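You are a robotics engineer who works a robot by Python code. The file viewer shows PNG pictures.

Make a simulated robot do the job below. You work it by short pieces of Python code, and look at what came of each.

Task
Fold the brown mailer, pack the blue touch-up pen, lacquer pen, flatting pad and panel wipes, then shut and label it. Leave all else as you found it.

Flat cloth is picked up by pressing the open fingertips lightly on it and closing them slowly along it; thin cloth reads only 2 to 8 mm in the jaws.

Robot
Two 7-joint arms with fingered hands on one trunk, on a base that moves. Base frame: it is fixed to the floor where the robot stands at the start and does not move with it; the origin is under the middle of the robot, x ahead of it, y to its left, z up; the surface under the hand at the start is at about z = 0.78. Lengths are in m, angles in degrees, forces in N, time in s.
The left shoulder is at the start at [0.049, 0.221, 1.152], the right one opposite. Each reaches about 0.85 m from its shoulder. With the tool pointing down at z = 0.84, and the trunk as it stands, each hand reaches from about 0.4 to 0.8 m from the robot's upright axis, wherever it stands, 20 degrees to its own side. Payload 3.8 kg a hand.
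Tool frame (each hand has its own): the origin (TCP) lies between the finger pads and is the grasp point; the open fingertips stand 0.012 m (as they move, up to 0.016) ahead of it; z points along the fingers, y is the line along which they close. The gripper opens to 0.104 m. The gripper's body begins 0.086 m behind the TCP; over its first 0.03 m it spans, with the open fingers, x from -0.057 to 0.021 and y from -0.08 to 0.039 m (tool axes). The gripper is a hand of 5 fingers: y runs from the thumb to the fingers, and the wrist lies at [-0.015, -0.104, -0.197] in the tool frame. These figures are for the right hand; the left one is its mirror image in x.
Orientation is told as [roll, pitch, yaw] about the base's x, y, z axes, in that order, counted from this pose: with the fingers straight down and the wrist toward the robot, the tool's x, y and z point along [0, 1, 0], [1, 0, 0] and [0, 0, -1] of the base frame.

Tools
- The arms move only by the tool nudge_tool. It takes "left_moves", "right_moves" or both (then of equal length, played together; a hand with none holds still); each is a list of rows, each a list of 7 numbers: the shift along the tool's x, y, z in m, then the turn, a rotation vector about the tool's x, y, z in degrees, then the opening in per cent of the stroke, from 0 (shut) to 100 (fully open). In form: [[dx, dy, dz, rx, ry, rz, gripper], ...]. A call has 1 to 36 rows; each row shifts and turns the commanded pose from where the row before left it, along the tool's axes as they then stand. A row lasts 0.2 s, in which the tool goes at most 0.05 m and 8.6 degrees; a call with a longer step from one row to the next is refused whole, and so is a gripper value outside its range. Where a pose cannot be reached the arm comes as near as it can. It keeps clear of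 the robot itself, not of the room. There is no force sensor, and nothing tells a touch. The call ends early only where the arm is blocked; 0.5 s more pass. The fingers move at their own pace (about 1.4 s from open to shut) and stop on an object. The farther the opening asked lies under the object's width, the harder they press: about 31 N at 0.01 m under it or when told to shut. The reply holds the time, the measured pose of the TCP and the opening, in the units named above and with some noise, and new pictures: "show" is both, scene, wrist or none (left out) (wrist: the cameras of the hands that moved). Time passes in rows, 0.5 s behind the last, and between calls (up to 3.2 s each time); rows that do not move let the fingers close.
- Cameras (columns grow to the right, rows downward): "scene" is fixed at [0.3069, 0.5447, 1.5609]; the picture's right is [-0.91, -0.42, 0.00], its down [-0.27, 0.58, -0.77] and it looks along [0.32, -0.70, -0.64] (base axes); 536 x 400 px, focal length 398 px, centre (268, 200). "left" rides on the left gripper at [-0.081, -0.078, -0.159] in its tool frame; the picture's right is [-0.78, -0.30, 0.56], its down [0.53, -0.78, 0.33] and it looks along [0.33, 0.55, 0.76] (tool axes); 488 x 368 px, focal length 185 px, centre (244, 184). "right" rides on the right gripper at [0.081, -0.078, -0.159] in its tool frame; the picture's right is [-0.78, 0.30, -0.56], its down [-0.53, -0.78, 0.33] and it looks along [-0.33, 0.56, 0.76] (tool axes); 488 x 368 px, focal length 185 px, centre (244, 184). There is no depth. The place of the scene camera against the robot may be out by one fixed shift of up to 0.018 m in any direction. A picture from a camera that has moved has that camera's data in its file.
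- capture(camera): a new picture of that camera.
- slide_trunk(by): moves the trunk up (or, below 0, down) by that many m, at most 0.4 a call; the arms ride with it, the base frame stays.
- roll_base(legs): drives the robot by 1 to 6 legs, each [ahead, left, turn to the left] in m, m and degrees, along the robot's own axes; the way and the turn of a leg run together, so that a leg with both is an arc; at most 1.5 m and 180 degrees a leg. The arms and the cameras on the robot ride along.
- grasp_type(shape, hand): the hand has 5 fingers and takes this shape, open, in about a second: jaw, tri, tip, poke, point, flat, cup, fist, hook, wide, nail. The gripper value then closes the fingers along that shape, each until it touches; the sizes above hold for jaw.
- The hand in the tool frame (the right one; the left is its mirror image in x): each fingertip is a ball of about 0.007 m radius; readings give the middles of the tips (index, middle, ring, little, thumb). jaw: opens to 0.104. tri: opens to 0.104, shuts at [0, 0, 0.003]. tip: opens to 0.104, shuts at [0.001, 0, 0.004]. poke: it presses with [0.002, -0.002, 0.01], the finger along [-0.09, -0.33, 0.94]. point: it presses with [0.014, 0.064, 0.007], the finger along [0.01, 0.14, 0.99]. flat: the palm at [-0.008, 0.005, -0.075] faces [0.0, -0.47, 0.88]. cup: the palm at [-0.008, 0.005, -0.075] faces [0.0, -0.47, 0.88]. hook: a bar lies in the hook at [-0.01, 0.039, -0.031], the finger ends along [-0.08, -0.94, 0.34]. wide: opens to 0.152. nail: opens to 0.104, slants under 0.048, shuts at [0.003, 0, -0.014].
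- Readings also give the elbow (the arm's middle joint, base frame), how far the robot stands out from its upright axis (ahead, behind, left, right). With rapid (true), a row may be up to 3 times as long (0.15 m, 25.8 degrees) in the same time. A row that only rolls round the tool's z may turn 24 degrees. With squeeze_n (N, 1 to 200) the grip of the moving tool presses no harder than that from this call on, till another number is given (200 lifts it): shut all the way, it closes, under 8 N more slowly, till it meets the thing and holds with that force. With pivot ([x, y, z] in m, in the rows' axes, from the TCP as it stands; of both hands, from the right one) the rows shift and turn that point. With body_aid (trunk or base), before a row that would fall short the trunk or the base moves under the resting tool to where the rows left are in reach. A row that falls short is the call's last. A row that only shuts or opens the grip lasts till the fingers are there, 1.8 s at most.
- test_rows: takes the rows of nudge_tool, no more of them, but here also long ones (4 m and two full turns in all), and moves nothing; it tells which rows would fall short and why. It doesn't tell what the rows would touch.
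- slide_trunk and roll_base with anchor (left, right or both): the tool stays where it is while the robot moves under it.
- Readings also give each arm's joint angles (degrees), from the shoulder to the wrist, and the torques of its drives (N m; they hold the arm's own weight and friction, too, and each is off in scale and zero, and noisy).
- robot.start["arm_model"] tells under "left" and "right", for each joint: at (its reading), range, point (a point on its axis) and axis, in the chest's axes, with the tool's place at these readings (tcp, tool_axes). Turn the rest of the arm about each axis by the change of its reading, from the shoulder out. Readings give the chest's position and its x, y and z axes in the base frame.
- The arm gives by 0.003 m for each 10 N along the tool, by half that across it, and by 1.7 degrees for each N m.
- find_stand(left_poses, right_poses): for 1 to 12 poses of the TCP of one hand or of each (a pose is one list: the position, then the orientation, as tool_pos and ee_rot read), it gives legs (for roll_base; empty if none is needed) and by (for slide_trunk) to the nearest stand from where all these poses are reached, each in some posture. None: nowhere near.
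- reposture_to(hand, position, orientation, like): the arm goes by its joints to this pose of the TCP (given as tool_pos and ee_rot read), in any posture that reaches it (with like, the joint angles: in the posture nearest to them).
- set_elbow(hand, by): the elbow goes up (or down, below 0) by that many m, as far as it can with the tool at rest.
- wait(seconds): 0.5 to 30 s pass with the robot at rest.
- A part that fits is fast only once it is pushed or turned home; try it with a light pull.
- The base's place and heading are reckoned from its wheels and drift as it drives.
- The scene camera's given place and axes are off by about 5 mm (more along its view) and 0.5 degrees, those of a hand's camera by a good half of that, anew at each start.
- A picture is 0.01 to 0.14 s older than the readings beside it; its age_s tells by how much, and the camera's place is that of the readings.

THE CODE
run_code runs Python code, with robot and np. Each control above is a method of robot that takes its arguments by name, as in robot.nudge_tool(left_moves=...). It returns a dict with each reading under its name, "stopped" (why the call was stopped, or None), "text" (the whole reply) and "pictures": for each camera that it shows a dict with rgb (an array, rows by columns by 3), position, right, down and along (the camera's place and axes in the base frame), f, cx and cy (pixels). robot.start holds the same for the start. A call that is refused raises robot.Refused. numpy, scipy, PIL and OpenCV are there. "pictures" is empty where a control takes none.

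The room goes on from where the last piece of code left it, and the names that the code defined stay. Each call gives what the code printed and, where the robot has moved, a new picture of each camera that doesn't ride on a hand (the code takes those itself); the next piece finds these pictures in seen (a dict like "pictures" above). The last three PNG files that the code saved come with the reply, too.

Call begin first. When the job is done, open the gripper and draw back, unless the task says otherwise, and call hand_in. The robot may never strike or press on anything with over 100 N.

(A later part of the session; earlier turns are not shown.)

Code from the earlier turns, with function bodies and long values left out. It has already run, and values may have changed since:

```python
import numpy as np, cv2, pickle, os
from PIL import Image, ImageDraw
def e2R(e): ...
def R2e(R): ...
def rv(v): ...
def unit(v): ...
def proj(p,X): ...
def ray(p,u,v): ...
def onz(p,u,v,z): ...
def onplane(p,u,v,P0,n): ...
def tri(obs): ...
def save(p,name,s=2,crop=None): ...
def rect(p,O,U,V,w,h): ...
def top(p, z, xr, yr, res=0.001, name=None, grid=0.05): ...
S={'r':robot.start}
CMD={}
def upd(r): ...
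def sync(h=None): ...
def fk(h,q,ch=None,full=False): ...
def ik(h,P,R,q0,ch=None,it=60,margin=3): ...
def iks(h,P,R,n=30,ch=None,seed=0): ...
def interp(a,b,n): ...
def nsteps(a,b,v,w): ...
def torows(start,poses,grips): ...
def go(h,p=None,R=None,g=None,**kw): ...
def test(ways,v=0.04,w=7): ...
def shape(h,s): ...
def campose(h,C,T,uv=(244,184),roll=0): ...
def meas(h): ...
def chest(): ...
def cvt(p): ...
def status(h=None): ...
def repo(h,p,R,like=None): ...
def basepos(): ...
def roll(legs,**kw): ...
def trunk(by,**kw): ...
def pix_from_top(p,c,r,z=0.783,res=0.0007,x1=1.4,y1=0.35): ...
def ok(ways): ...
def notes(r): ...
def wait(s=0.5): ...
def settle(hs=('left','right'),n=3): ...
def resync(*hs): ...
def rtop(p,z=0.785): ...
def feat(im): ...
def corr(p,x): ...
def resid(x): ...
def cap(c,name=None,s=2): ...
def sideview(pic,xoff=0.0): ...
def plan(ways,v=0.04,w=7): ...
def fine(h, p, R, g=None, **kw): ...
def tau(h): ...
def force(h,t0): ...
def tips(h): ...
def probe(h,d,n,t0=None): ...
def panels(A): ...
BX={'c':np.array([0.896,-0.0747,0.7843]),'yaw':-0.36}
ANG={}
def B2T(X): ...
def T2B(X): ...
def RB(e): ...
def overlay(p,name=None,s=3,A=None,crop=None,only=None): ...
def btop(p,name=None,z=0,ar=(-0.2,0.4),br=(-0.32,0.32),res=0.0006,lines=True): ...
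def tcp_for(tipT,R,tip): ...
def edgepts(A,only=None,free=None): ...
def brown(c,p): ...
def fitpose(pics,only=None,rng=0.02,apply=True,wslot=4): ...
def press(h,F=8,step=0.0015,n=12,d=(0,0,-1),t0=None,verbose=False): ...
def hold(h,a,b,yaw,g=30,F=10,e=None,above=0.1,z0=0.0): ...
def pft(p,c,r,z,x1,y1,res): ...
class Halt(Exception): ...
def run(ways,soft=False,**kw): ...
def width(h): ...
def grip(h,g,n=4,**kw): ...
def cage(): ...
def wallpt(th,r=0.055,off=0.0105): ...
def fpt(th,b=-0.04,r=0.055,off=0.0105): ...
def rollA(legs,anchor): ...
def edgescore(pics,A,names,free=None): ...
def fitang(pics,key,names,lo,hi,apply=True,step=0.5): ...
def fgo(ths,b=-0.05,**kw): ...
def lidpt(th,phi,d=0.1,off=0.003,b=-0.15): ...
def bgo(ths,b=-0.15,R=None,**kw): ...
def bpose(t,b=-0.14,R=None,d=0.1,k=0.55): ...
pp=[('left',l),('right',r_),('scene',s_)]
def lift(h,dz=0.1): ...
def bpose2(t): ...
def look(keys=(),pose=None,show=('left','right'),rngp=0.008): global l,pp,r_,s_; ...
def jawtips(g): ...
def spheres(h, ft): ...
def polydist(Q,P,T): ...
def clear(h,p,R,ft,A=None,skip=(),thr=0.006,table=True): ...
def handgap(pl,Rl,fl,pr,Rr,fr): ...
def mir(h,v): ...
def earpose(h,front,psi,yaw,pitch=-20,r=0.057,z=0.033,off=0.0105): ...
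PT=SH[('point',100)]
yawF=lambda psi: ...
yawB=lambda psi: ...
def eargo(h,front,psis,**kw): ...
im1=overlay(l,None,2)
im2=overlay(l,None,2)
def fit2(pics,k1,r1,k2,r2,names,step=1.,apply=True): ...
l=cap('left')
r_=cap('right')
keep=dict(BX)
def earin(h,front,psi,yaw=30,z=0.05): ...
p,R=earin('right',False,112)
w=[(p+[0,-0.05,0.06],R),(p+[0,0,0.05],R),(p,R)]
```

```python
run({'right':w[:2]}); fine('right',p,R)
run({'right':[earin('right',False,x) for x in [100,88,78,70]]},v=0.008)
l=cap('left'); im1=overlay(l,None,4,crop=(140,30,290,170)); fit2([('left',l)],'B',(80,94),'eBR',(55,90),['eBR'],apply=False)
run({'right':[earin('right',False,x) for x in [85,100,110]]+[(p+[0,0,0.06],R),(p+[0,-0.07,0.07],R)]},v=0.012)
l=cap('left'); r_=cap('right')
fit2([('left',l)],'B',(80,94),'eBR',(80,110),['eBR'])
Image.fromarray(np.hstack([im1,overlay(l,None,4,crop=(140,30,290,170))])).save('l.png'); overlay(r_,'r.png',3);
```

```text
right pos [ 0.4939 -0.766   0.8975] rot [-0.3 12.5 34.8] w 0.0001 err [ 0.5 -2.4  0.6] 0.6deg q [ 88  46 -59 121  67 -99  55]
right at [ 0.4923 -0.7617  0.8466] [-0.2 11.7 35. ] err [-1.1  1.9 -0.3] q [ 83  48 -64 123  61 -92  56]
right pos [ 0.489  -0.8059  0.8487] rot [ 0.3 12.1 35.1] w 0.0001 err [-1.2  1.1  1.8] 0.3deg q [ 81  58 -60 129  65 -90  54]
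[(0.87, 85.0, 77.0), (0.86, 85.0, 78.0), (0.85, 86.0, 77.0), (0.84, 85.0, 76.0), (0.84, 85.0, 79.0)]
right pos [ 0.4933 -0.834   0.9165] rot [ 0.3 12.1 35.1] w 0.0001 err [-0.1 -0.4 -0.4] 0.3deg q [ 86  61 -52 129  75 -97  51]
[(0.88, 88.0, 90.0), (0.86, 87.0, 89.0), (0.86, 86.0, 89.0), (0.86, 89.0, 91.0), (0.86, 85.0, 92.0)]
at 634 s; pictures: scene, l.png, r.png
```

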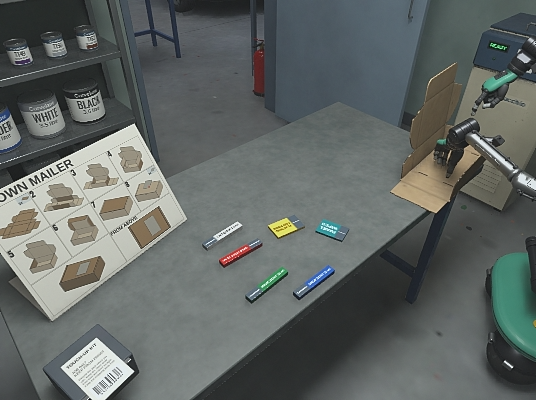

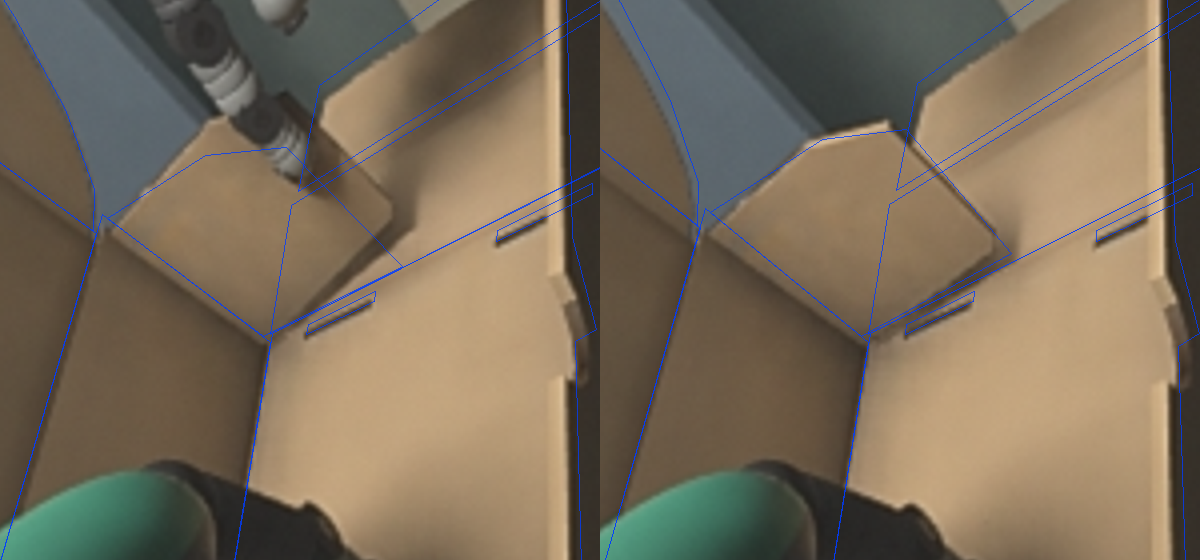

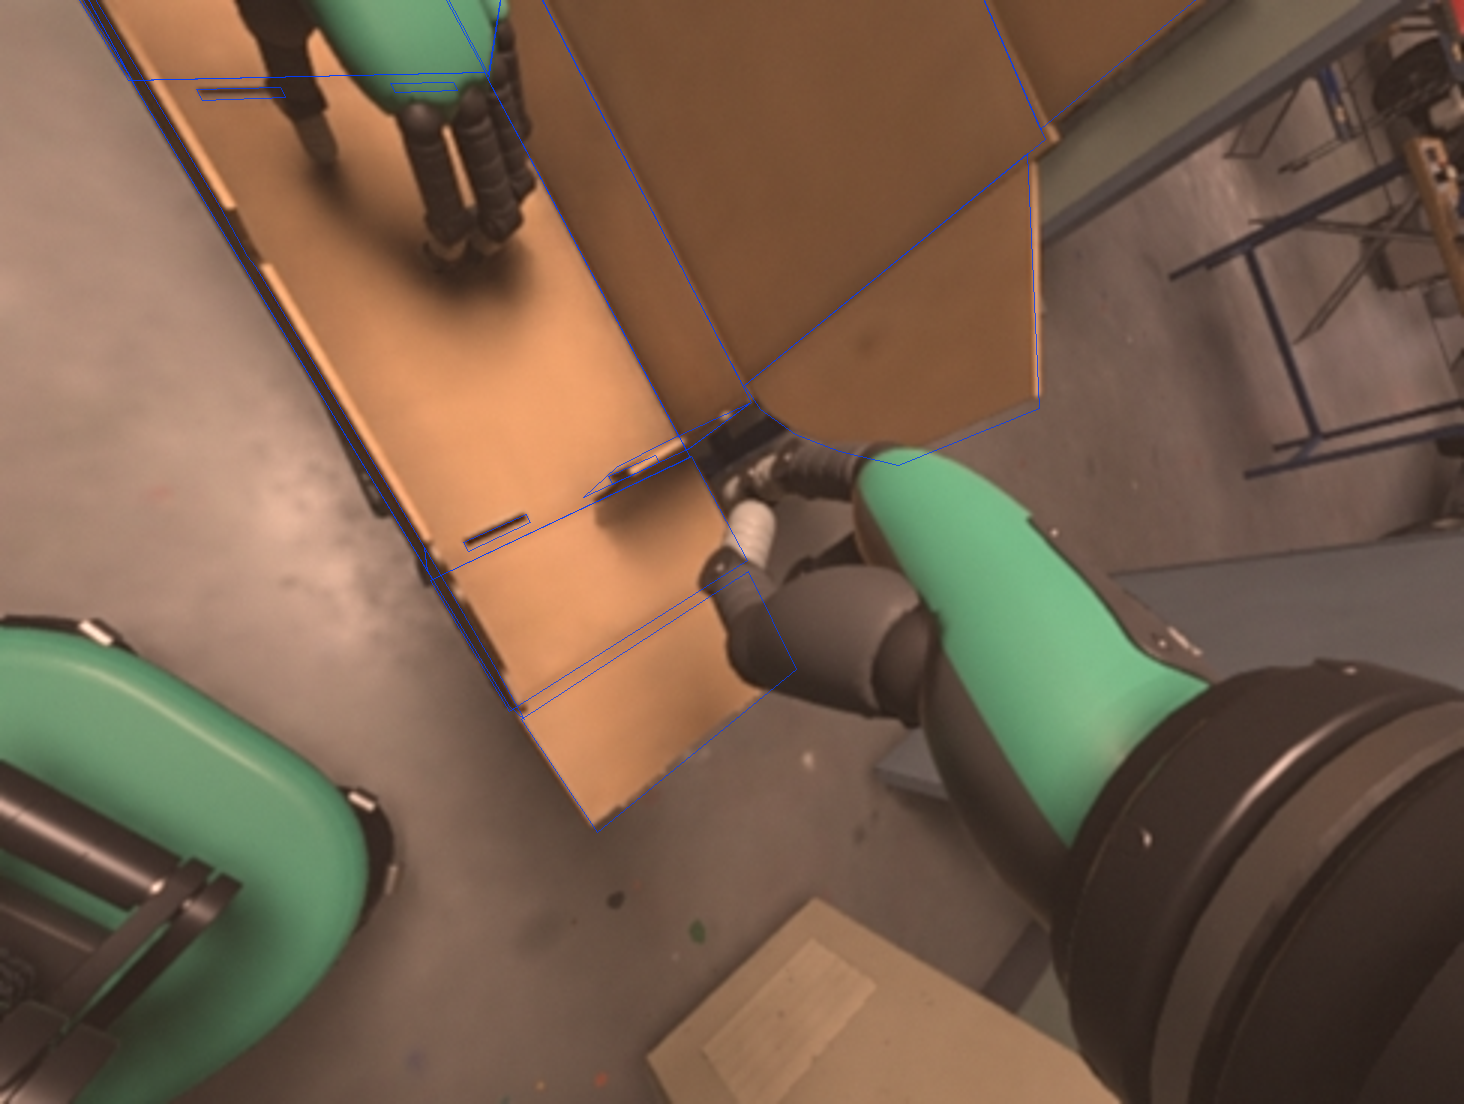

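```python
ANG.update(B=86,eBR=89)
go('right',B2T([-0.02,-0.30,0.16]),RB([0,-10,55]))
print(basepos())
def leg_to(u,v,hd):
    b=basepos(); d=rv([0,0,-b[2]])@[u-b[0],v-b[1],0]; return [[float(d[0]),float(d[1]),0],[0,0,float(hd-b[2])]]
rollA(leg_to(-0.08,-0.73,10),'both'); status()
yawF=lambda psi:np.interp(psi,[0,130],[62,105])
q=S['r']['right_joint angles']
for psi in [-18,0,30,60,90,110,130]:
    p,R=earpose('right',True,psi,yawF(psi),z=0.024); q,e=ik('right',p,R,q)
    print(psi,clear('right',p,R,PT,{**ANG,'eFR':max(psi,0)}),np.round(q),round(e,4))
look([('F',['F','eF'],80,100)],['slot'])
```

```text
right pos [ 0.5055 -0.9287  0.9445] rot [ 0.  -9.9 60.2] w 0.0001 err [ 0.7 -0.6  0.2] 0.3deg q [ 78 109 -50 138 110 -46  -5]
[ 0.0077 -0.8651 25.2   ]
left moved [-1.6  3.2  0. ]
right moved [-0.7  1.8  0.6]
base [-0.0784 -0.7293 10.2   ] stopped None []
left pos [ 0.4831 -0.5718  0.7939] rot [  0.1  -0.2 -59.8] w 0.0512 err [0. 0. 0.] 0.0deg q [ 82  38 -67  90  87 -64 -26]
right pos [ 0.5047 -0.9269  0.9451] rot [ 0.4 -9.9 60.2] w 0.0001 err [0. 0. 0.] 0.0deg q [ 83  79 -52 104 112 -64 -29]
-18 [] [ 63.  95. -69. 127. 130. -24. -61.] 0.0
0 ['eFR-f0:5', 'eFR-d0:2', 'eFR-t0:-0'] [ 63.  92. -68. 123. 131. -27. -61.] 0.0
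30 ['eFR-d0:6', 'eFR-t0:-0'] [ 67.  81. -66. 108. 133. -42. -69.] 0.0001
60 ['eFR-t0:0'] [ 71.  68. -64.  94. 131. -56. -74.] 0.0001
90 ['eFR-t0:0'] [ 75.  56. -65.  81. 129. -68. -78.] 0.0001
110 ['eFR-t0:1'] [ 78.  49. -66.  74. 128. -74. -82.] 0.0
130 ['eFR-t0:1', 'eBR-f1:-6', 'eBR-f2:-8', 'eBR-f3:-4'] [ 80.  43. -67.  68. 128. -79. -85.] 0.0
fit [ 0.499  -0.6254  0.7843] 4.82 shift [ 0.3  2.1 -0.1] score 88/1
F [(88.5, 1.37), (90.0, 1.1), (82.5, 0.26)]
at 642 s; pictures: scene, l.png, r.png
```

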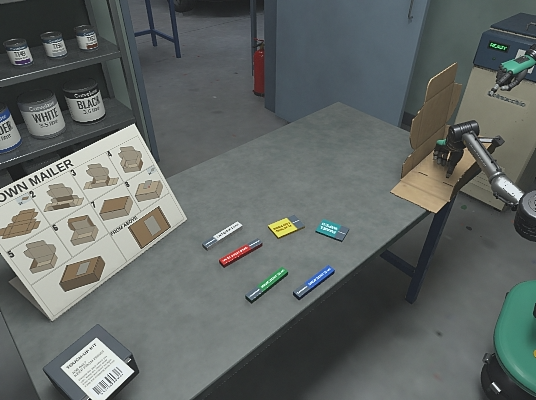

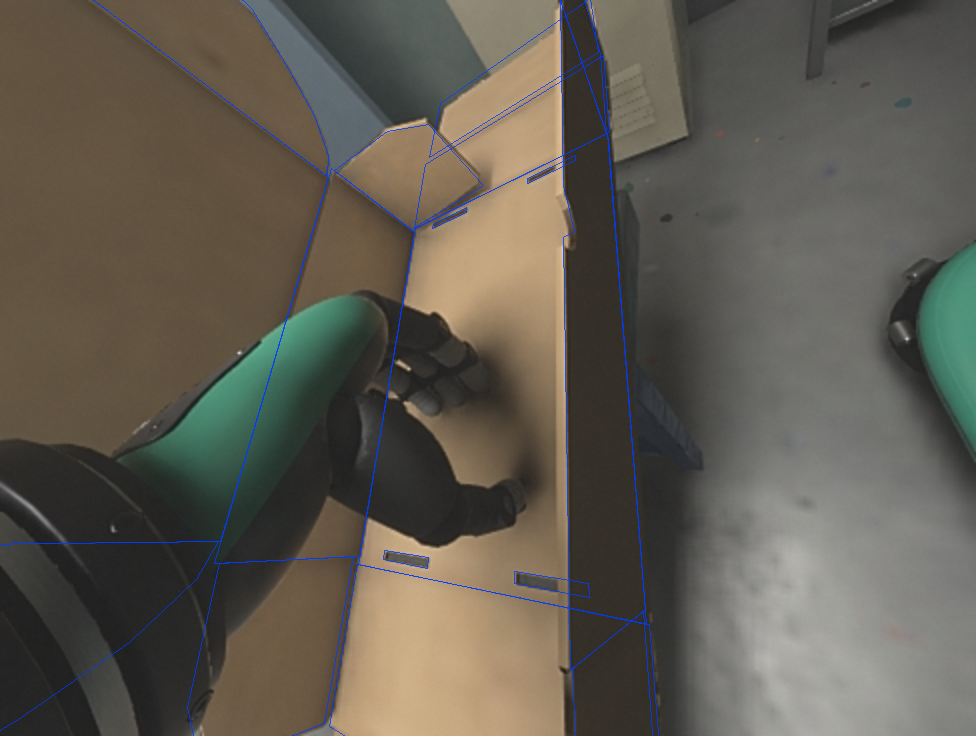

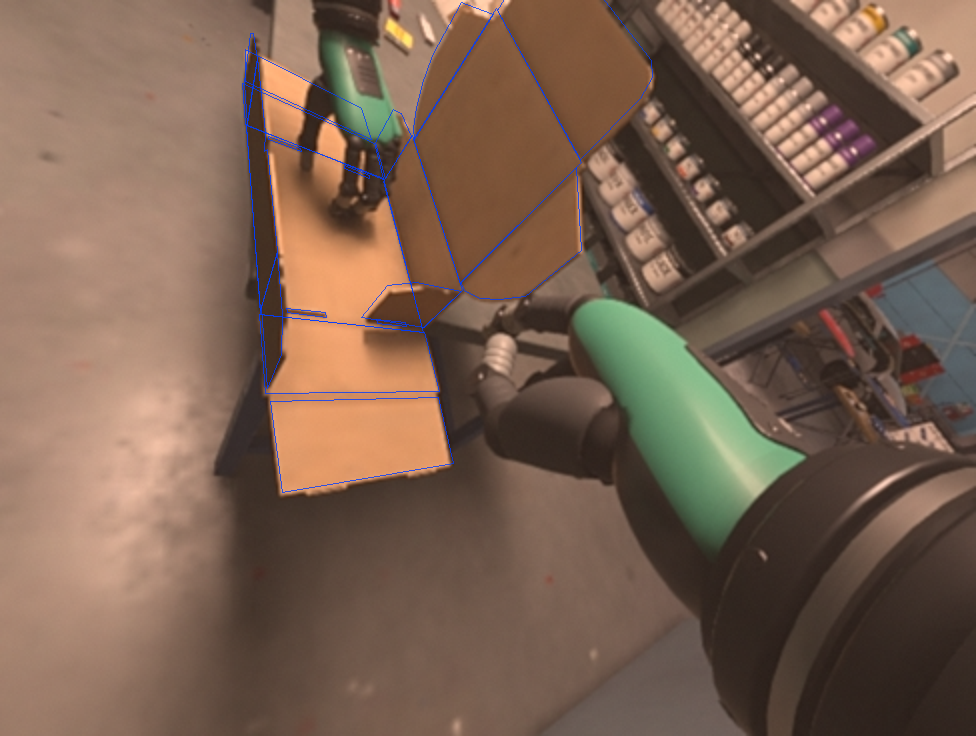

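```python
ANG['F']=90
for yaw in [55,65,75]:
    for pitch in [-20,-35]:
        p,R=earpose('right',True,130,yaw,pitch=pitch,z=0.028); print(yaw,pitch,clear('right',p,R,PT,{**ANG,'eFR':130},thr=0.01))
for psi in [-18,0,45,90,110]:
    p,R=earpose('right',True,psi,65,pitch=-35,z=0.028); print(psi,clear('right',p,R,PT,{**ANG,'eFR':max(psi,0)},thr=0.01),np.round(ik('right',p,R,S['r']['right_joint angles'])[0]))
```

```text
55 -20 ['eFR-f0:7', 'eFR-d0:4', 'eFR-t0:0', 'eFR-t4:7']
55 -35 ['eFR-f0:8', 'eFR-d0:5', 'eFR-t0:0', 'eFR-t4:8', 'sR-f4:7']
65 -20 ['eFR-f0:10', 'eFR-d0:5', 'eFR-t0:0']
65 -35 ['eFR-d0:7', 'eFR-t0:0', 'sR-f4:7']
75 -20 ['eFR-d0:7', 'eFR-t0:1']
75 -35 ['eFR-d0:9', 'eFR-t0:0', 'sR-f4:7']
-18 [] [ 132.   97. -144.  122.  161.  -28. -100.]
0 ['eFR-f0:9', 'eFR-d0:4', 'eFR-t0:0'] [ 134.   95. -144.  119.  161.  -29.  -98.]
45 ['eFR-t0:1', 'iR-f4:9'] [ 46.  81. -54. 108. 161. -31. -97.]
90 ['eFR-t0:0', 'iR-f4:7'] [ 53.  73. -58. 105. 149. -28. -86.]
110 ['eFR-t0:0', 'sR-f4:7'] [ 53.  70. -57. 106. 144. -26. -81.]
at 642 s; pictures: none, as the robot has not moved
```

```python
def fpose(h,psi): return earpose(h,True,psi,np.interp(psi,[0,130],[62,72]),pitch=-22,z=0.026)
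go('left',CMD['left'][0]+[0,0,0.012],quiet=True); wait(); sync('left'); go('left',np.r_[CMD['left'][0][:2],0.799],quiet=True); press('left',12,0.002)
p,R=fpose('right',-20)
w=[(p+[0,-0.05,0.11],R),(p+[0,-0.01,0.03],R),(p,R)]
assert ok({'right':w+[fpose('right',x) for x in [0,30,60,90,110,130]]})
run({'right':w[:2]}); fine('right',p,R)
run({'right':[fpose('right',x) for x in [0,15,30,45,60,75,90,105,120,130]]},v=0.012); wait(0.5)
l=cap('left'); r_=cap('right'); im1=overlay(r_,None,3,crop=(100,50,340,240))
run({'right':[fpose('right',x) for x in [115,100,85,70,60]]},v=0.012)
go('right',B2T([-0.03,-0.21,0.12]),RB([0,5,45])); wait()
look([],['slot'],())
fit2(pp,'F',(80,94),'eFR',(70,110),['eFR']); fit2(pp,'B',(80,94),'eBR',(70,110),['eBR'])
overlay(l,'l.png',5,crop=(140,30,340,170)); Image.fromarray(np.hstack([im1,overlay(r_,None,3,crop=(100,50,340,240))])).save('r.png')
```

```text
left pressed cmd [ 0.4839 -0.5723  0.785 ] meas [ 0.4847 -0.5723  0.7945] F [  1.4  -0.7 -15.1] steps 7
right pos [ 0.3967 -0.873   0.8156] rot [  0.2 -22.1  66.8] w 0.0001 err [ 2.3  2.1 -0.9] 0.2deg q [ 68  98 -71 128 136 -27 -64]
right at [ 0.3946 -0.866   0.7862] [ -0.4 -21.9  66.9] err [ 0.2 -0.9 -0.3] q [ 66  95 -74 127 135 -22 -67]
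right pos [ 0.4757 -0.7809  0.7889] rot [  0.5 -22.   76.7] w 0.0001 err [-2.  -0.1  2.4] 0.5deg q [ 76  68 -74 106 123 -36 -56]
right pos [ 0.4703 -0.8477  0.7871] rot [  0.1 -21.9  71.3] w 0.096 err [-1.  -0.6  0.6] 0.2deg q [ 71  79 -70 109 130 -35 -63]
right pos [ 0.4837 -0.8397  0.903 ] rot [ 0.2  5.1 49.8] w 0.096 err [-3.1 -2.5 -1.3] 0.2deg q [ 97  66 -70 111  89 -71   5]
fit [ 0.4991 -0.6265  0.7843] 4.89 shift [ 0.1 -1.1  0.1] score 75/1
[(1.52, 92.0, 87.0), (1.51, 93.0, 87.0), (1.49, 91.0, 87.0), (1.44, 94.0, 87.0), (1.44, 93.0, 88.0)]
[(1.79, 87.0, 86.0), (1.78, 87.0, 85.0), (1.75, 86.0, 85.0), (1.75, 86.0, 86.0), (1.74, 85.0, 85.0)]
at 663 s; pictures: scene, l.png, r.png
```

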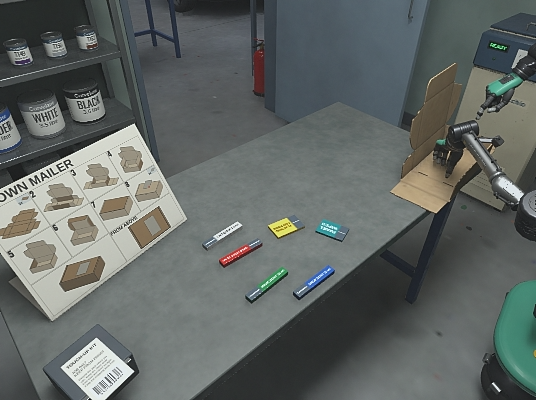

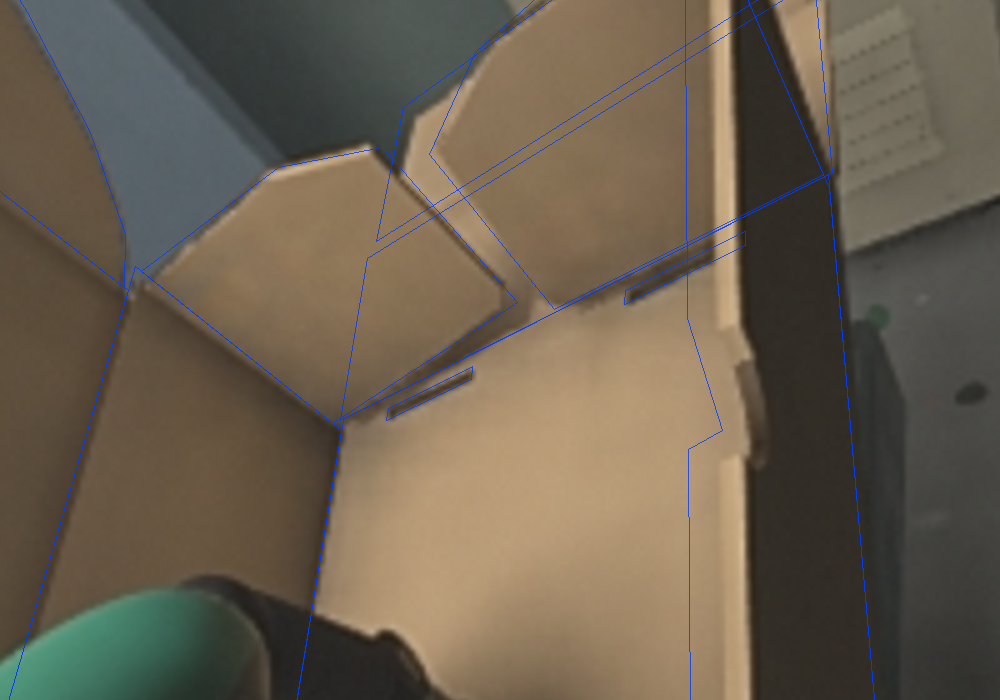

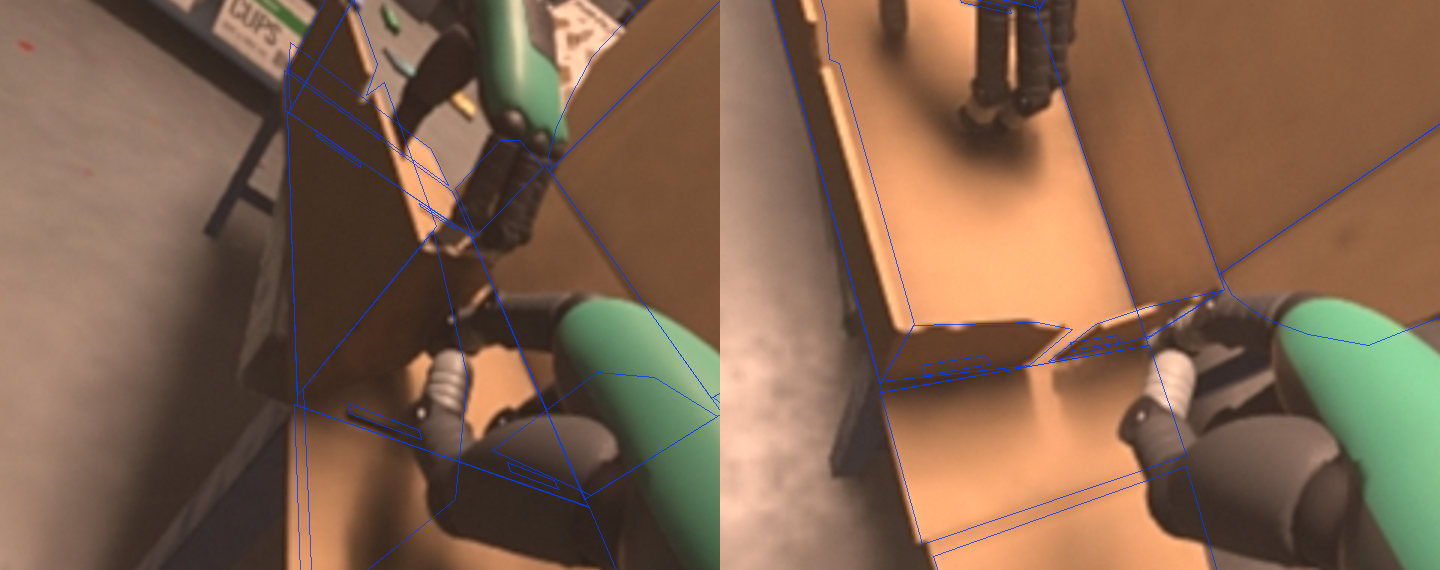

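```python
ANG.update(F=89,B=86,eFR=87,eBR=86)
lift('left',0.13)
go('left',B2T([-0.06,0.25,0.17]),RB([0,-10,-50]))
go('right',B2T([-0.08,-0.2,0.17]),RB([0,0,55]))
shape('right','jaw'); shape('left','point'); wait(1); sync()
rollA(leg_to(-0.03,-0.50,-13),'both'); status()
look([],['slot'],())
print(clear('right',B2T([-0.015,-0.025,0.011]),RB([0,0,65]),jawtips(50),thr=0.012))
def bkpose(h,psi): return earpose(h,False,psi,yawB(psi),z=0.026)
q=S['r']['left_joint angles']
for psi in [-18,0,30,60,90,110,130]:
    p,R=bkpose('left',psi); q,e=ik('left',p,R,q); print(psi,clear('left',p,R,PT,{**ANG,'eBL':max(psi,0)}),handgap(p,R,PT,B2T([-0.015,-0.025,0.011]),RB([0,0,65]),jawtips(50)),np.round(q),round(e,4))
overlay(l,'l.png',2); overlay(r_,'r.png',2);
```

```text
left pos [ 0.4206 -0.3826  0.9571] rot [  0.1  -9.9 -45.3] w 0.0518 err [2.6 0.  2.8] 0.2deg q [ 82  71 -46 102 108 -70 -28]
right pos [ 0.4363 -0.8339  0.9545] rot [ 0.1  0.  59.9] w 0.096 err [-0.1 -1.3  0.2] 0.1deg q [102  72 -67 119 100 -71  -2]
left moved [-0.3  0.3  0. ]
right moved [-2.3 -0.4  0.1]
base [ -0.0324  -0.5056 -13.1   ] stopped None []
left pos [ 0.4203 -0.3824  0.9572] rot [ -0.1  -9.9 -45. ] w 0.0 err [0. 0. 0.] 0.0deg q [ 86 102 -50 144  98 -53  16]
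right pos [ 0.4339 -0.8344  0.9546] rot [ 0.3  0.3 59.8] w 0.0991 err [0. 0. 0.] 0.0deg q [101  63 -67  98 113 -80 -37]
fit [ 0.4986 -0.6241  0.7843] 5.02 shift [-0.6  2.4  0.1] score 45/1
['base-t0:0', 'base-t1:-0', 'base-t2:2', 'base-t4:1', 'table-t1:4']
-18 [] t0/f1:166 [ 82.  49. -67.  57. 132. -81. -89.] 0.0
0 ['eBL-f0:3', 'eBL-d0:1', 'eBL-t0:-1'] t0/f1:164 [ 80.  54. -67.  64. 133. -79. -88.] 0.0
30 ['eBL-d0:4', 'eBL-t0:-1'] t0/f1:151 [ 72.  70. -66.  90. 134. -57. -76.] 0.0
60 ['eBL-t0:-0'] t0/f1:130 [ 69.  81. -68. 110. 128. -36. -60.] 0.0
90 ['eBL-t0:1'] t0/f1:102 [ 71.  84. -74. 125.  90. -21. -15.] 0.0
110 ['eBL-t0:1'] t0/f1:83 [ 71.  82. -74. 129.  59. -23.  18.] 0.0001
130 ['eBL-t0:2'] t0/f1:65 [ 69.  77. -72. 131.  40. -30.  39.] 0.0
at 681 s; pictures: scene, l.png, r.png
```

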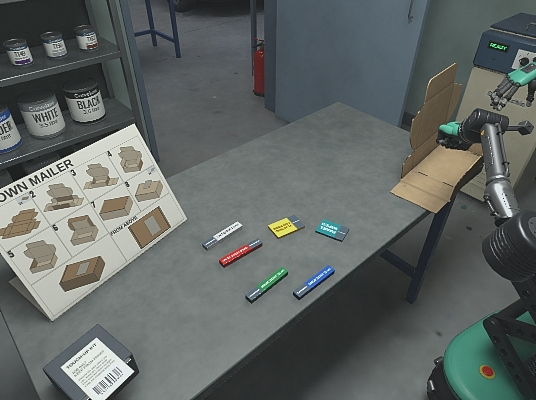

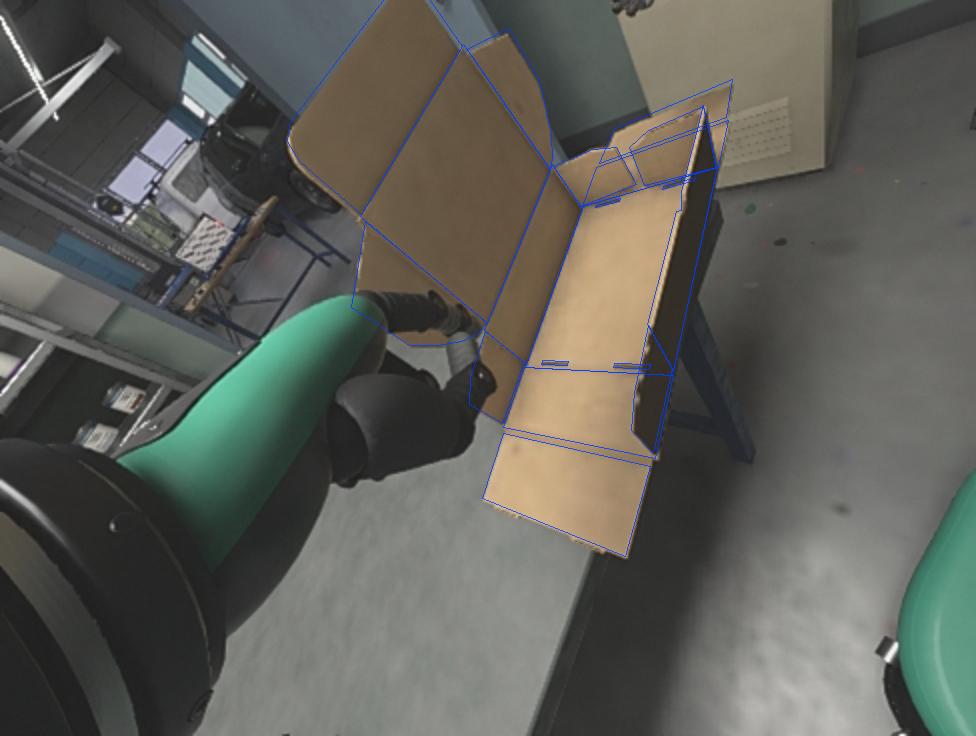

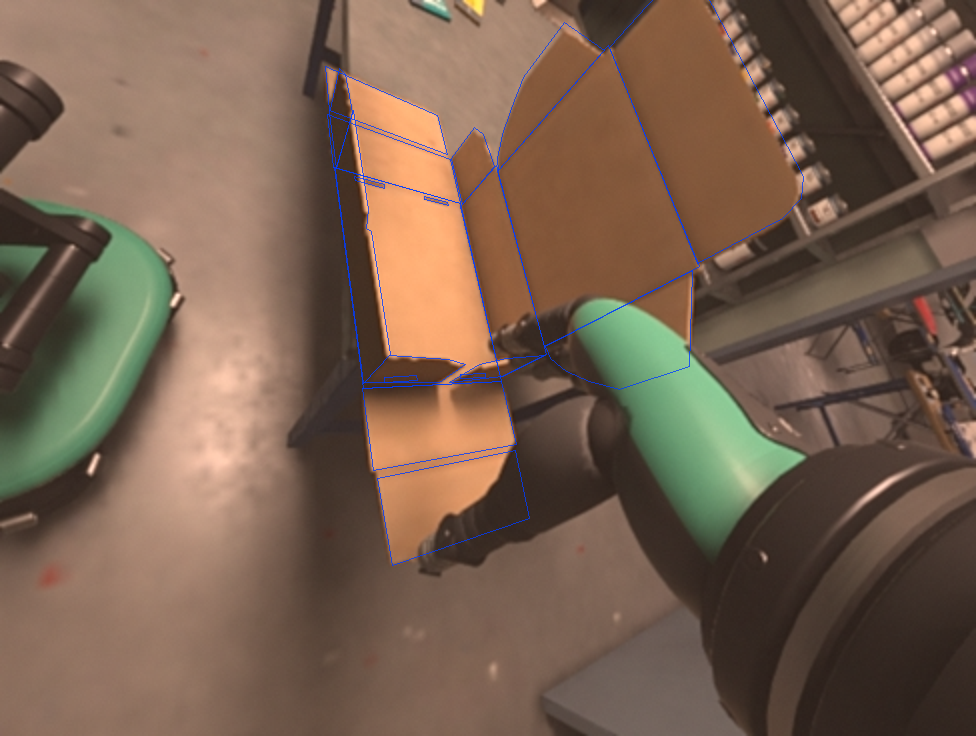

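```python
def pathclear(h,w,ft,A=None,thr=0.006,**kw):
    poses,_=plan({h:w},0.015,7); bad=[]
    for i,(p,R) in enumerate(poses[h]):
        c=clear(h,p,R,ft,A,thr=thr,**kw)
        if c: bad.append((i,len(poses[h]),c))
    for b in bad[:8]: print('near',b)
    return not bad
hold('right',-0.015,-0.03,60,g=50,F=12,above=0.12)
p,R=bkpose('left',-20)
w=[(tcp_for(B2T([0.02,0.27,0.13]),RB([0,-20,-80]),mir('left',PT[0])),RB([0,-20,-80])),(p+[0,0.07,0.04],R),(p,R)]
assert pathclear('left',w,PT) and ok({'left':w+[bkpose('left',x) for x in [0,30,60,90,110,130]]})
run({'left':w[:2]}); fine('left',p,R)
run({'left':[bkpose('left',x) for x in [0,15,30,45,60,75,90,105,120,130]]},v=0.012,w=5); wait(0.5)
r_=cap('right'); im1=overlay(r_,None,4,crop=(140,20,340,170))
run({'left':[bkpose('left',x) for x in [115,100,85,70,60]]},v=0.012)
go('left',B2T([-0.03,0.21,0.12]),RB([0,5,-45])); wait()
look([],['slot'],())
fit2(pp,'B',(78,94),'eBL',(70,110),['eBL'])
overlay(l,'l.png',3); Image.fromarray(np.hstack([im1,overlay(r_,None,4,crop=(140,20,340,170))])).save('r.png')
```

```text
right at [ 0.4855 -0.6556  0.8051] [-0.1  0.2 65.3] err [-0.7 -0.3 -1.2] q [ 92  41 -79  97  96 -60 -27]
right pressed cmd [ 0.4855 -0.6556  0.7841] meas [ 0.4862 -0.6552  0.794 ] F [ -1.3  -0.3 -14.6] steps 8
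left pos [ 0.616  -0.3194  0.8285] rot [   0.4  -20.2 -100.1] w 0.0 err [-2.3 -1.4 -0. ] 0.4deg q [ 91  56 -76  53 140 -88 -93]
left at [ 0.6199 -0.3877  0.7868] [  0.2 -20.1 -99.6] err [ 1.5  0.3 -1.7] q [ 88  50 -78  56 140 -78 -92]
left pos [ 0.4932 -0.4734  0.7873] rot [  0.2 -20.1 -48.8] w 0.0 err [ 0.1  1.2 -1.2] 0.4deg q [ 81  78 -86 131  38 -28  43]
left pos [ 0.5195 -0.3999  0.7901] rot [  0.  -19.8 -73.8] w 0.0 err [0.7 1.5 1.6] 0.5deg q [ 84  82 -84 110 131 -35 -62]
left pos [ 0.4524 -0.4173  0.9052] rot [ -0.1   5.  -40.3] w 0.0 err [2.1 0.2 0.9] 0.3deg q [104  77 -76 132  83 -72  30]
fit [ 0.497  -0.6252  0.7843] 4.83 shift [-1.6 -1.  -0.2] score 44/1
[(1.7, 89.0, 87.0), (1.68, 88.0, 87.0), (1.67, 88.0, 88.0), (1.64, 90.0, 87.0), (1.62, 87.0, 88.0)]
at 705 s; pictures: scene, l.png, r.png
```

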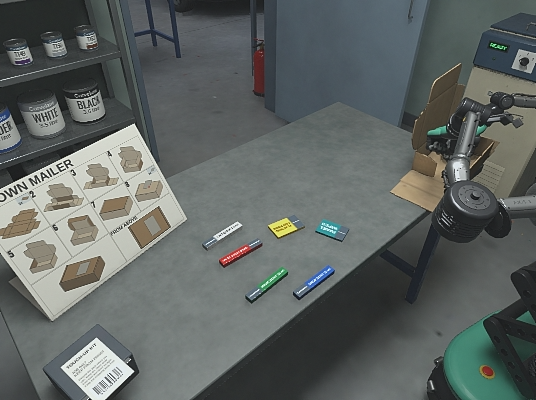

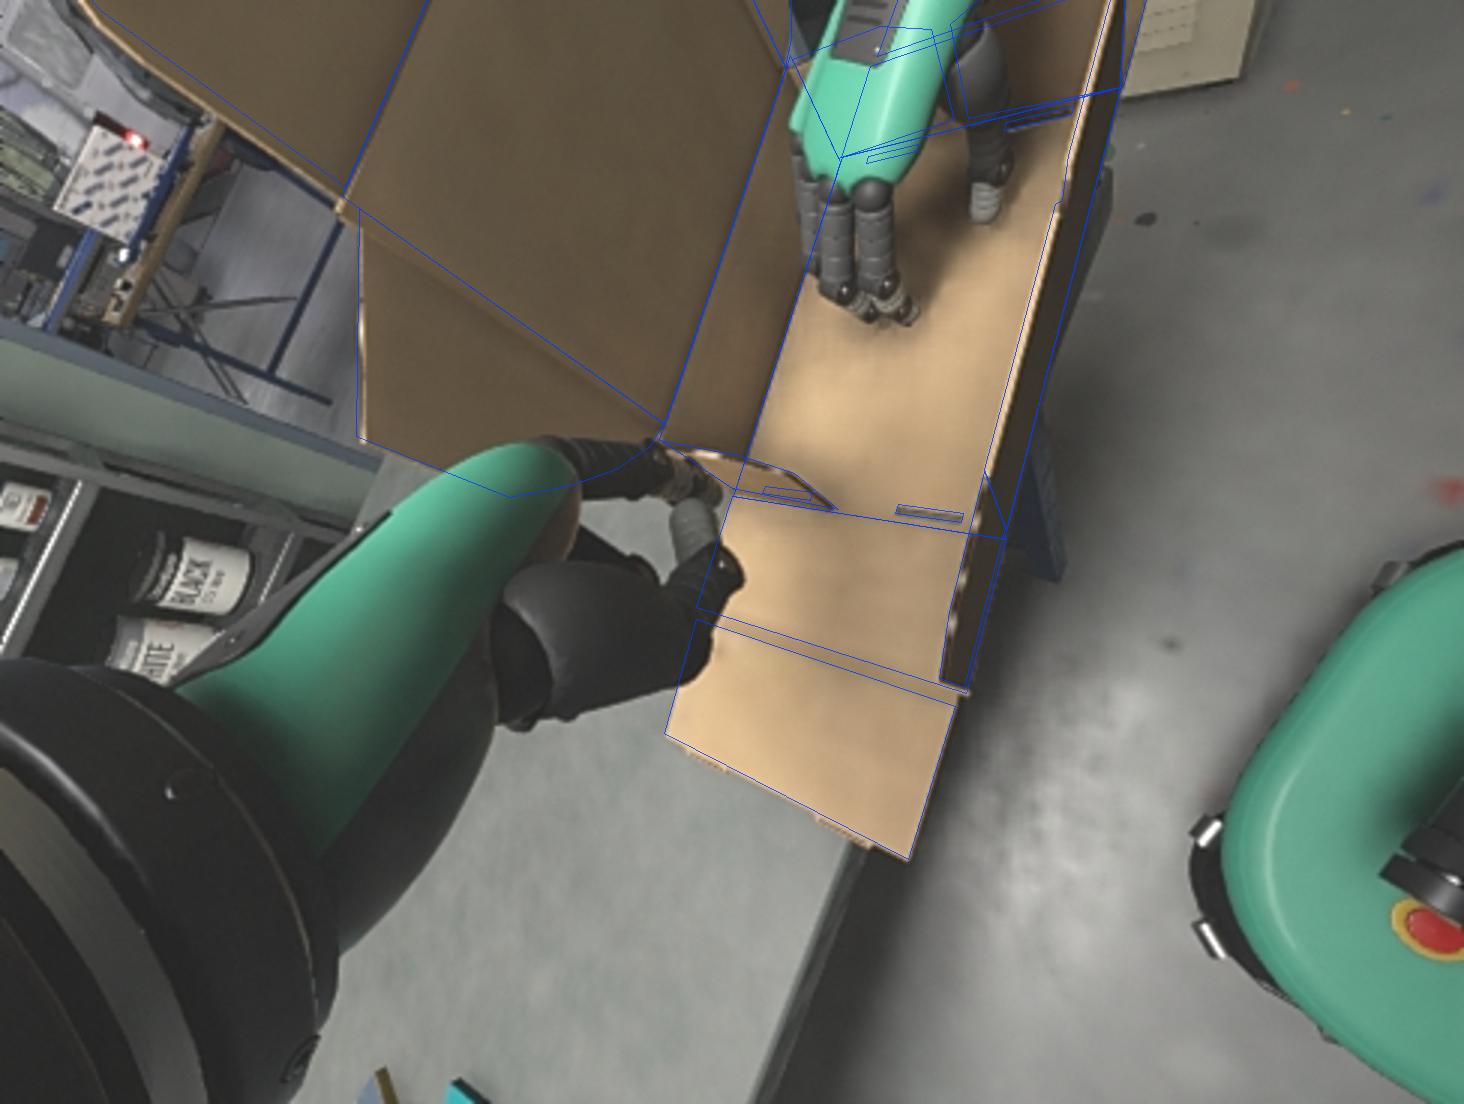

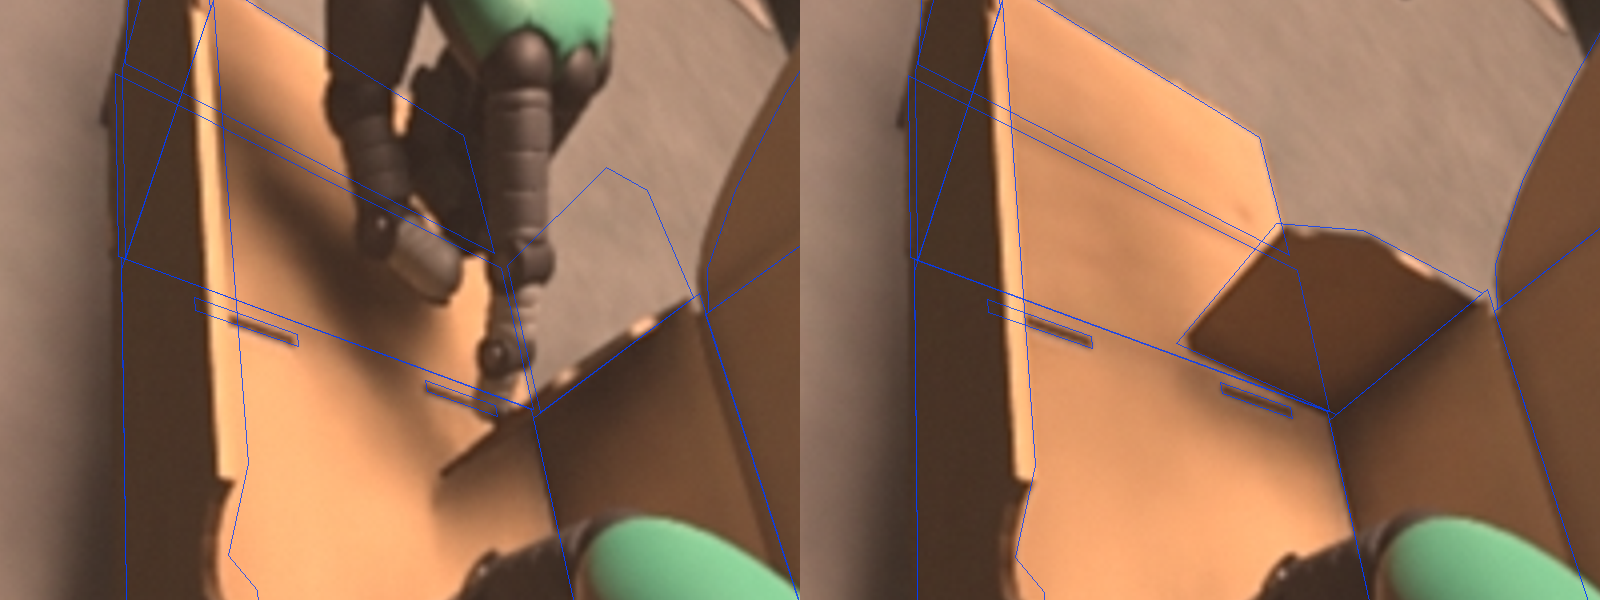

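```python
def repress(h,F=12):
    xy=meas(h)[0][:2]
    go(h,CMD[h][0]+[0,0,0.012],quiet=True); wait(); sync(h); go(h,np.r_[xy,0.799],quiet=True); press(h,F,0.002)
ANG.update(B=88,eBL=87)
go('left',B2T([-0.03,0.30,0.15]),RB([0,-10,-55]))
rollA(leg_to(-0.11,-0.62,0),'both'); repress('right')
look([],['slot'],())
p,R=fpose('left',-20)
w=[(p+[0,0.05,0.11],R),(p+[0,0.01,0.03],R),(p,R)]
assert pathclear('left',w,PT) and ok({'left':w+[fpose('left',x) for x in [0,30,60,90,110,130]]})
run({'left':w[:2]}); fine('left',p,R)
run({'left':[fpose('left',x) for x in [0,15,30,45,60,75,90,105,120,131]]},v=0.012); wait(0.5)
run({'left':[fpose('left',x) for x in [115,100,85,70,60]]},v=0.012)
go('left',B2T([-0.03,0.21,0.12]),RB([0,5,-45])); wait()
look([('F',['F'],80,95)],['slot'],())
fitang(pp,'eFL',['eFL'],70,110)
overlay(l,'l.png',3); overlay(r_,'r.png',4,crop=(120,20,340,170));
```

```text
left pos [ 0.4436 -0.3285  0.9361] rot [  0.2 -10.4 -50.2] w 0.0 err [1.8 0.3 1.8] 0.4deg q [112 106 -83 136 105 -54  -8]
left moved [-0.6  0.1  0.8]
right moved [-0.9 -1.9  1.4]
base [-0.1126 -0.6179  0.1   ] stopped None []
right pressed cmd [ 0.4864 -0.6552  0.789 ] meas [ 0.4877 -0.6562  0.7948] F [  0.6   1.  -13.1] steps 5
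fit [ 0.4976 -0.6255  0.7843] 4.92 shift [ 0.6 -0.4  0.1] score 53/1
left pos [ 0.3538 -0.3997  0.8171] rot [ -0.1 -22.  -57.1] w 0.0 err [-0.1 -2.8  0.6] 0.1deg q [ 92  93 -92 124 131 -29 -59]
left at [ 0.3544 -0.406   0.7873] [  0.  -22.1 -57.2] err [0.5 1.  0.8] q [ 88  91 -94 123 132 -25 -63]
left pos [ 0.4509 -0.4775  0.785 ] rot [ -0.1 -22.  -66.6] w 0.0962 err [ 1.1 -0.6 -1.5] 0.5deg q [ 96  64 -97 100 136 -32 -65]
left pos [ 0.434  -0.412   0.7861] rot [  0.  -21.9 -61.7] w 0.0001 err [ 1.2 -0.3 -0.4] 0.1deg q [ 92  75 -93 104 138 -33 -68]
left pos [ 0.4523 -0.4193  0.9022] rot [  0.1   5.2 -39.9] w 0.096 err [ 2.6 -0.4 -2.1] 0.3deg q [ 123   62 -101  105   98  -61    3]
fit [ 0.4977 -0.6259  0.7843] 4.71 shift [ 0.1 -0.4 -0.2] score 29/1
F [(86.0, 1.65), (88.5, 1.35), (93.5, 0.39)]
eFL [(87.0, 1.18), (102.0, 1.06), (84.5, 0.99)]
at 730 s; pictures: scene, l.png, r.png
```

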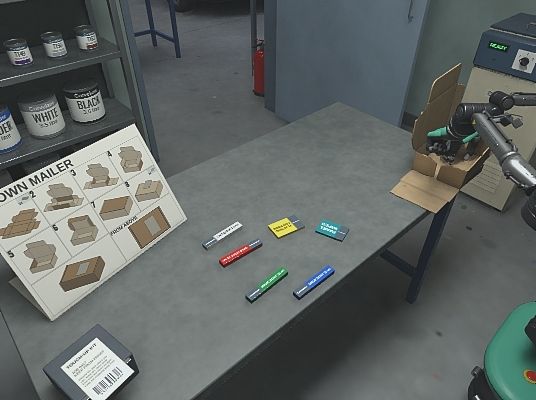

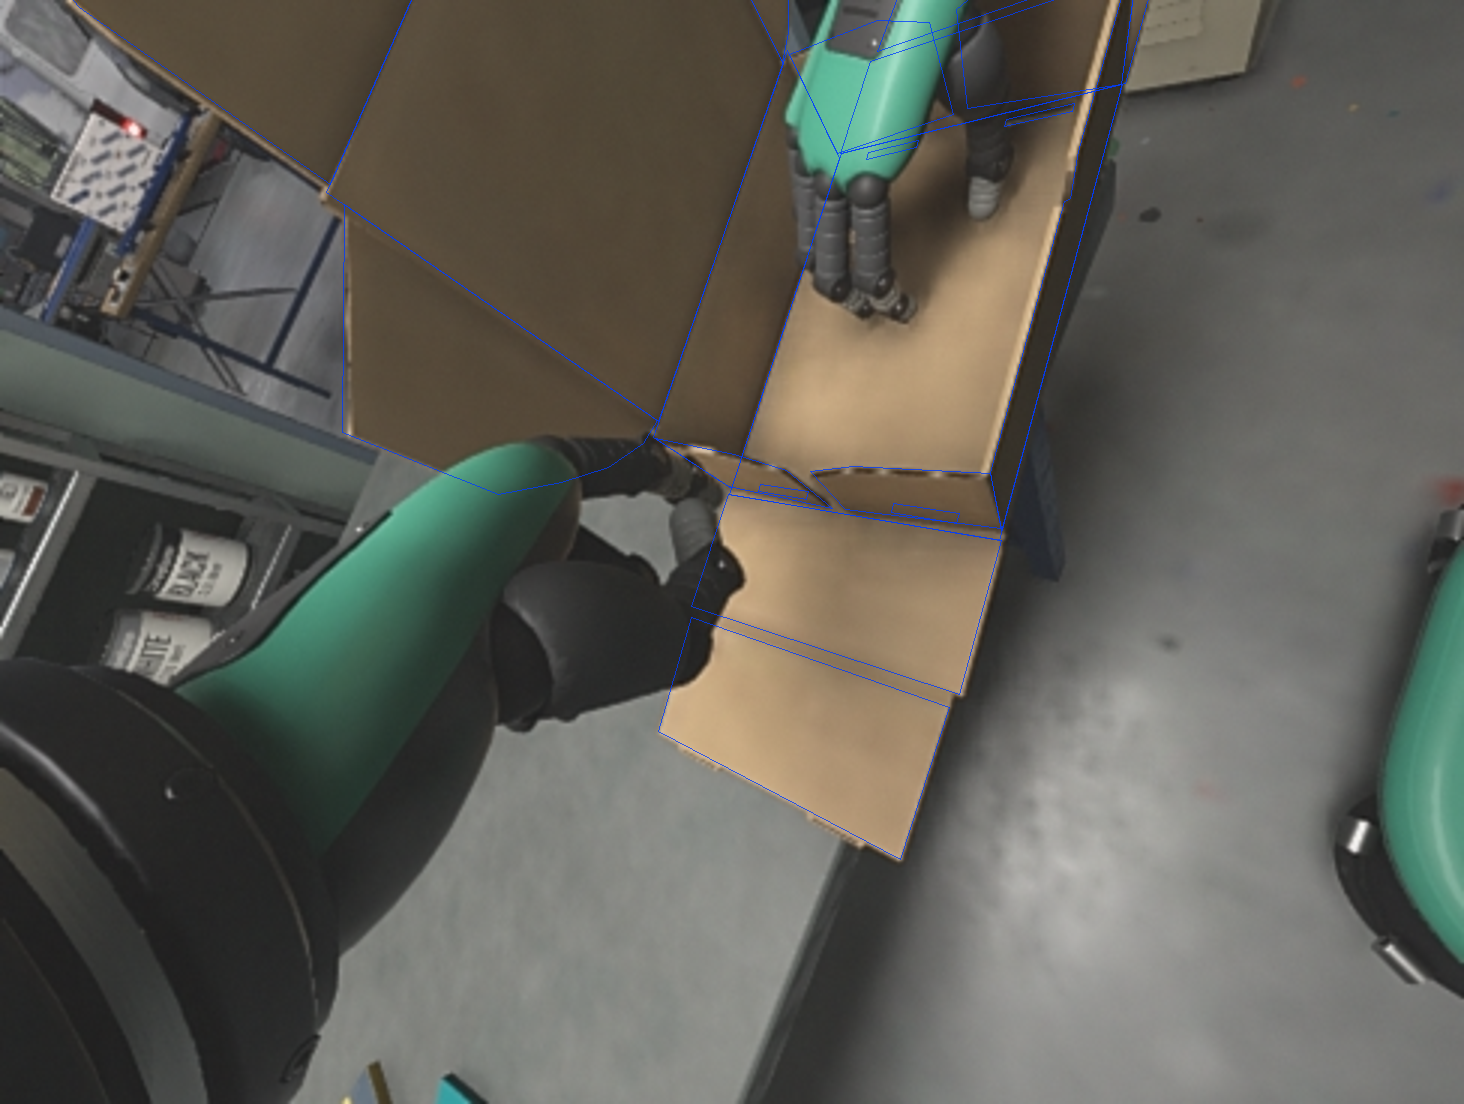

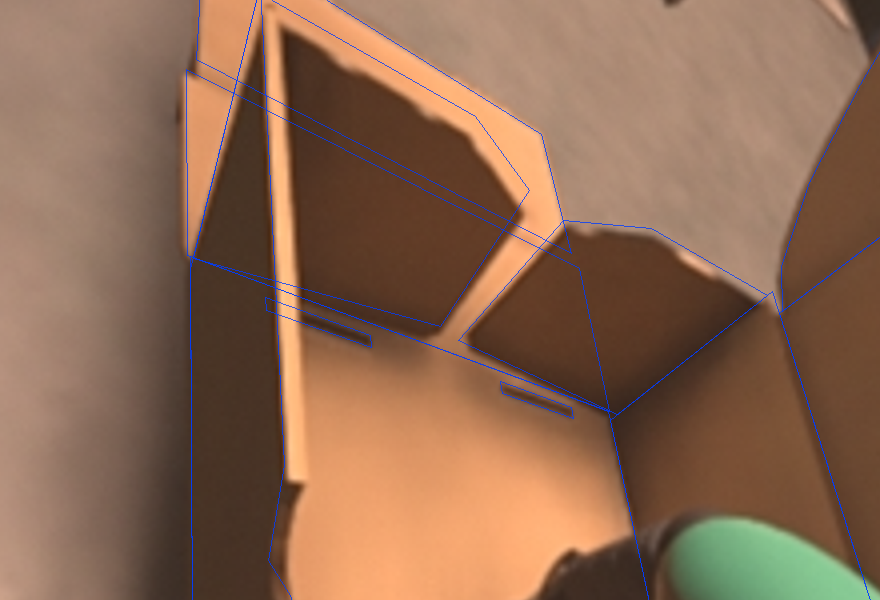

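```python
ANG.update(F=88,eFL=88)
print([T2B(onz(l,x/3,y/3,0.78)) for x,y in [(845,848),(752,1100)]])
def sidept(al,ga,r,off=0.0105):
    a=np.radians(al); g=np.radians(ga)
    P=0.075*np.array([np.cos(a),np.sin(a)])+0.007*np.array([np.cos(a+g/2),np.sin(a+g/2)])
    return P+r*np.array([np.cos(a+g),np.sin(a+g)])+off*np.array([np.sin(a+g),-np.cos(a+g)])
def s4(al,a,R=None,ga=None):
    ga=np.clip(al,0,30)*0.5 if ga is None else ga
    y,z=sidept(al,ga,0.045); R=RB([0,-60,-25]) if R is None else R
    return tcp_for(B2T([a,0.1265+y,z]),R,mir('left',PT[0])),R
R=RB([0,-60,-25]); tp=mir('left',PT[0])
w=[(tcp_for(B2T([-0.11,0.27,0.07]),R,tp),R),(tcp_for(B2T([-0.095,0.26,-0.028]),R,tp),R),(tcp_for(B2T([-0.067,0.253,-0.025]),R,tp),R)]
print(pathclear('left',w,PT))
seq=[(0,-0.067),(8,-0.064),(20,-0.055),(35,-0.05),(50,-0.05),(65,-0.05),(80,-0.05),(90,-0.05)]
q=S['r']['left_joint angles']
for x in w: q,e=ik('left',*x,q); print(np.round(q),round(e,4))
for al,a in seq:
    p,R=s4(al,a); q,e=ik('left',p,R,q); print(al,clear('left',p,R,PT,{**ANG,'sL':al,'iL':np.clip(al,0,30)*0.5}),handgap(p,R,PT,*meas('right'),jawtips(50)),np.round(q),round(e,4))
print(ok({'left':w+[s4(*x) for x in seq]}))
```

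```text
[array([-0.0496,  0.2885, -0.0043]), array([-0.0401,  0.4109, -0.0043])]
near (20, 21, ['table-t0:6'])
False
[ 108.  103. -144.  129.   78.   47.  -21.] 0.0001
[  90.   73. -143.  110.   91.   74.  -23.] 0.0
[  91.   71. -141.  108.   94.   72.  -23.] 0.0
0 ['iL-d0:-1', 'iL-t0:0', 'table-t0:6'] t0/f0:244 [  94.   74. -141.  111.   93.   69.  -23.] 0.0
8 ['iL-d0:-2', 'iL-t0:0'] t0/f0:239 [  97.   78. -141.  114.   92.   65.  -24.] 0.0
20 ['iL-f0:2', 'iL-d0:-0', 'iL-t0:0'] t0/f0:227 [ 102.   82. -140.  119.   93.   58.  -25.] 0.0
35 ['iL-d0:3', 'iL-t0:0'] t0/f0:210 [ 106.   85. -138.  124.   97.   52.  -30.] 0.0
50 ['iL-d0:6', 'iL-t0:0'] t0/f0:192 [ 107.   85. -136.  129.  103.   50.  -37.] 0.0
65 ['iL-t0:0'] t0/f0:170 [ 108.   82. -134.  133.  111.   52.  -44.] 0.0
80 ['iL-t0:0'] t0/f0:142 [ 108.   76. -133.  135.  119.   56.  -50.] 0.0
90 ['iL-t0:0'] t0/f0:122 [ 107.   71. -132.  135.  123.   60.  -53.] 0.0
True
at 730 s; pictures: scene
```

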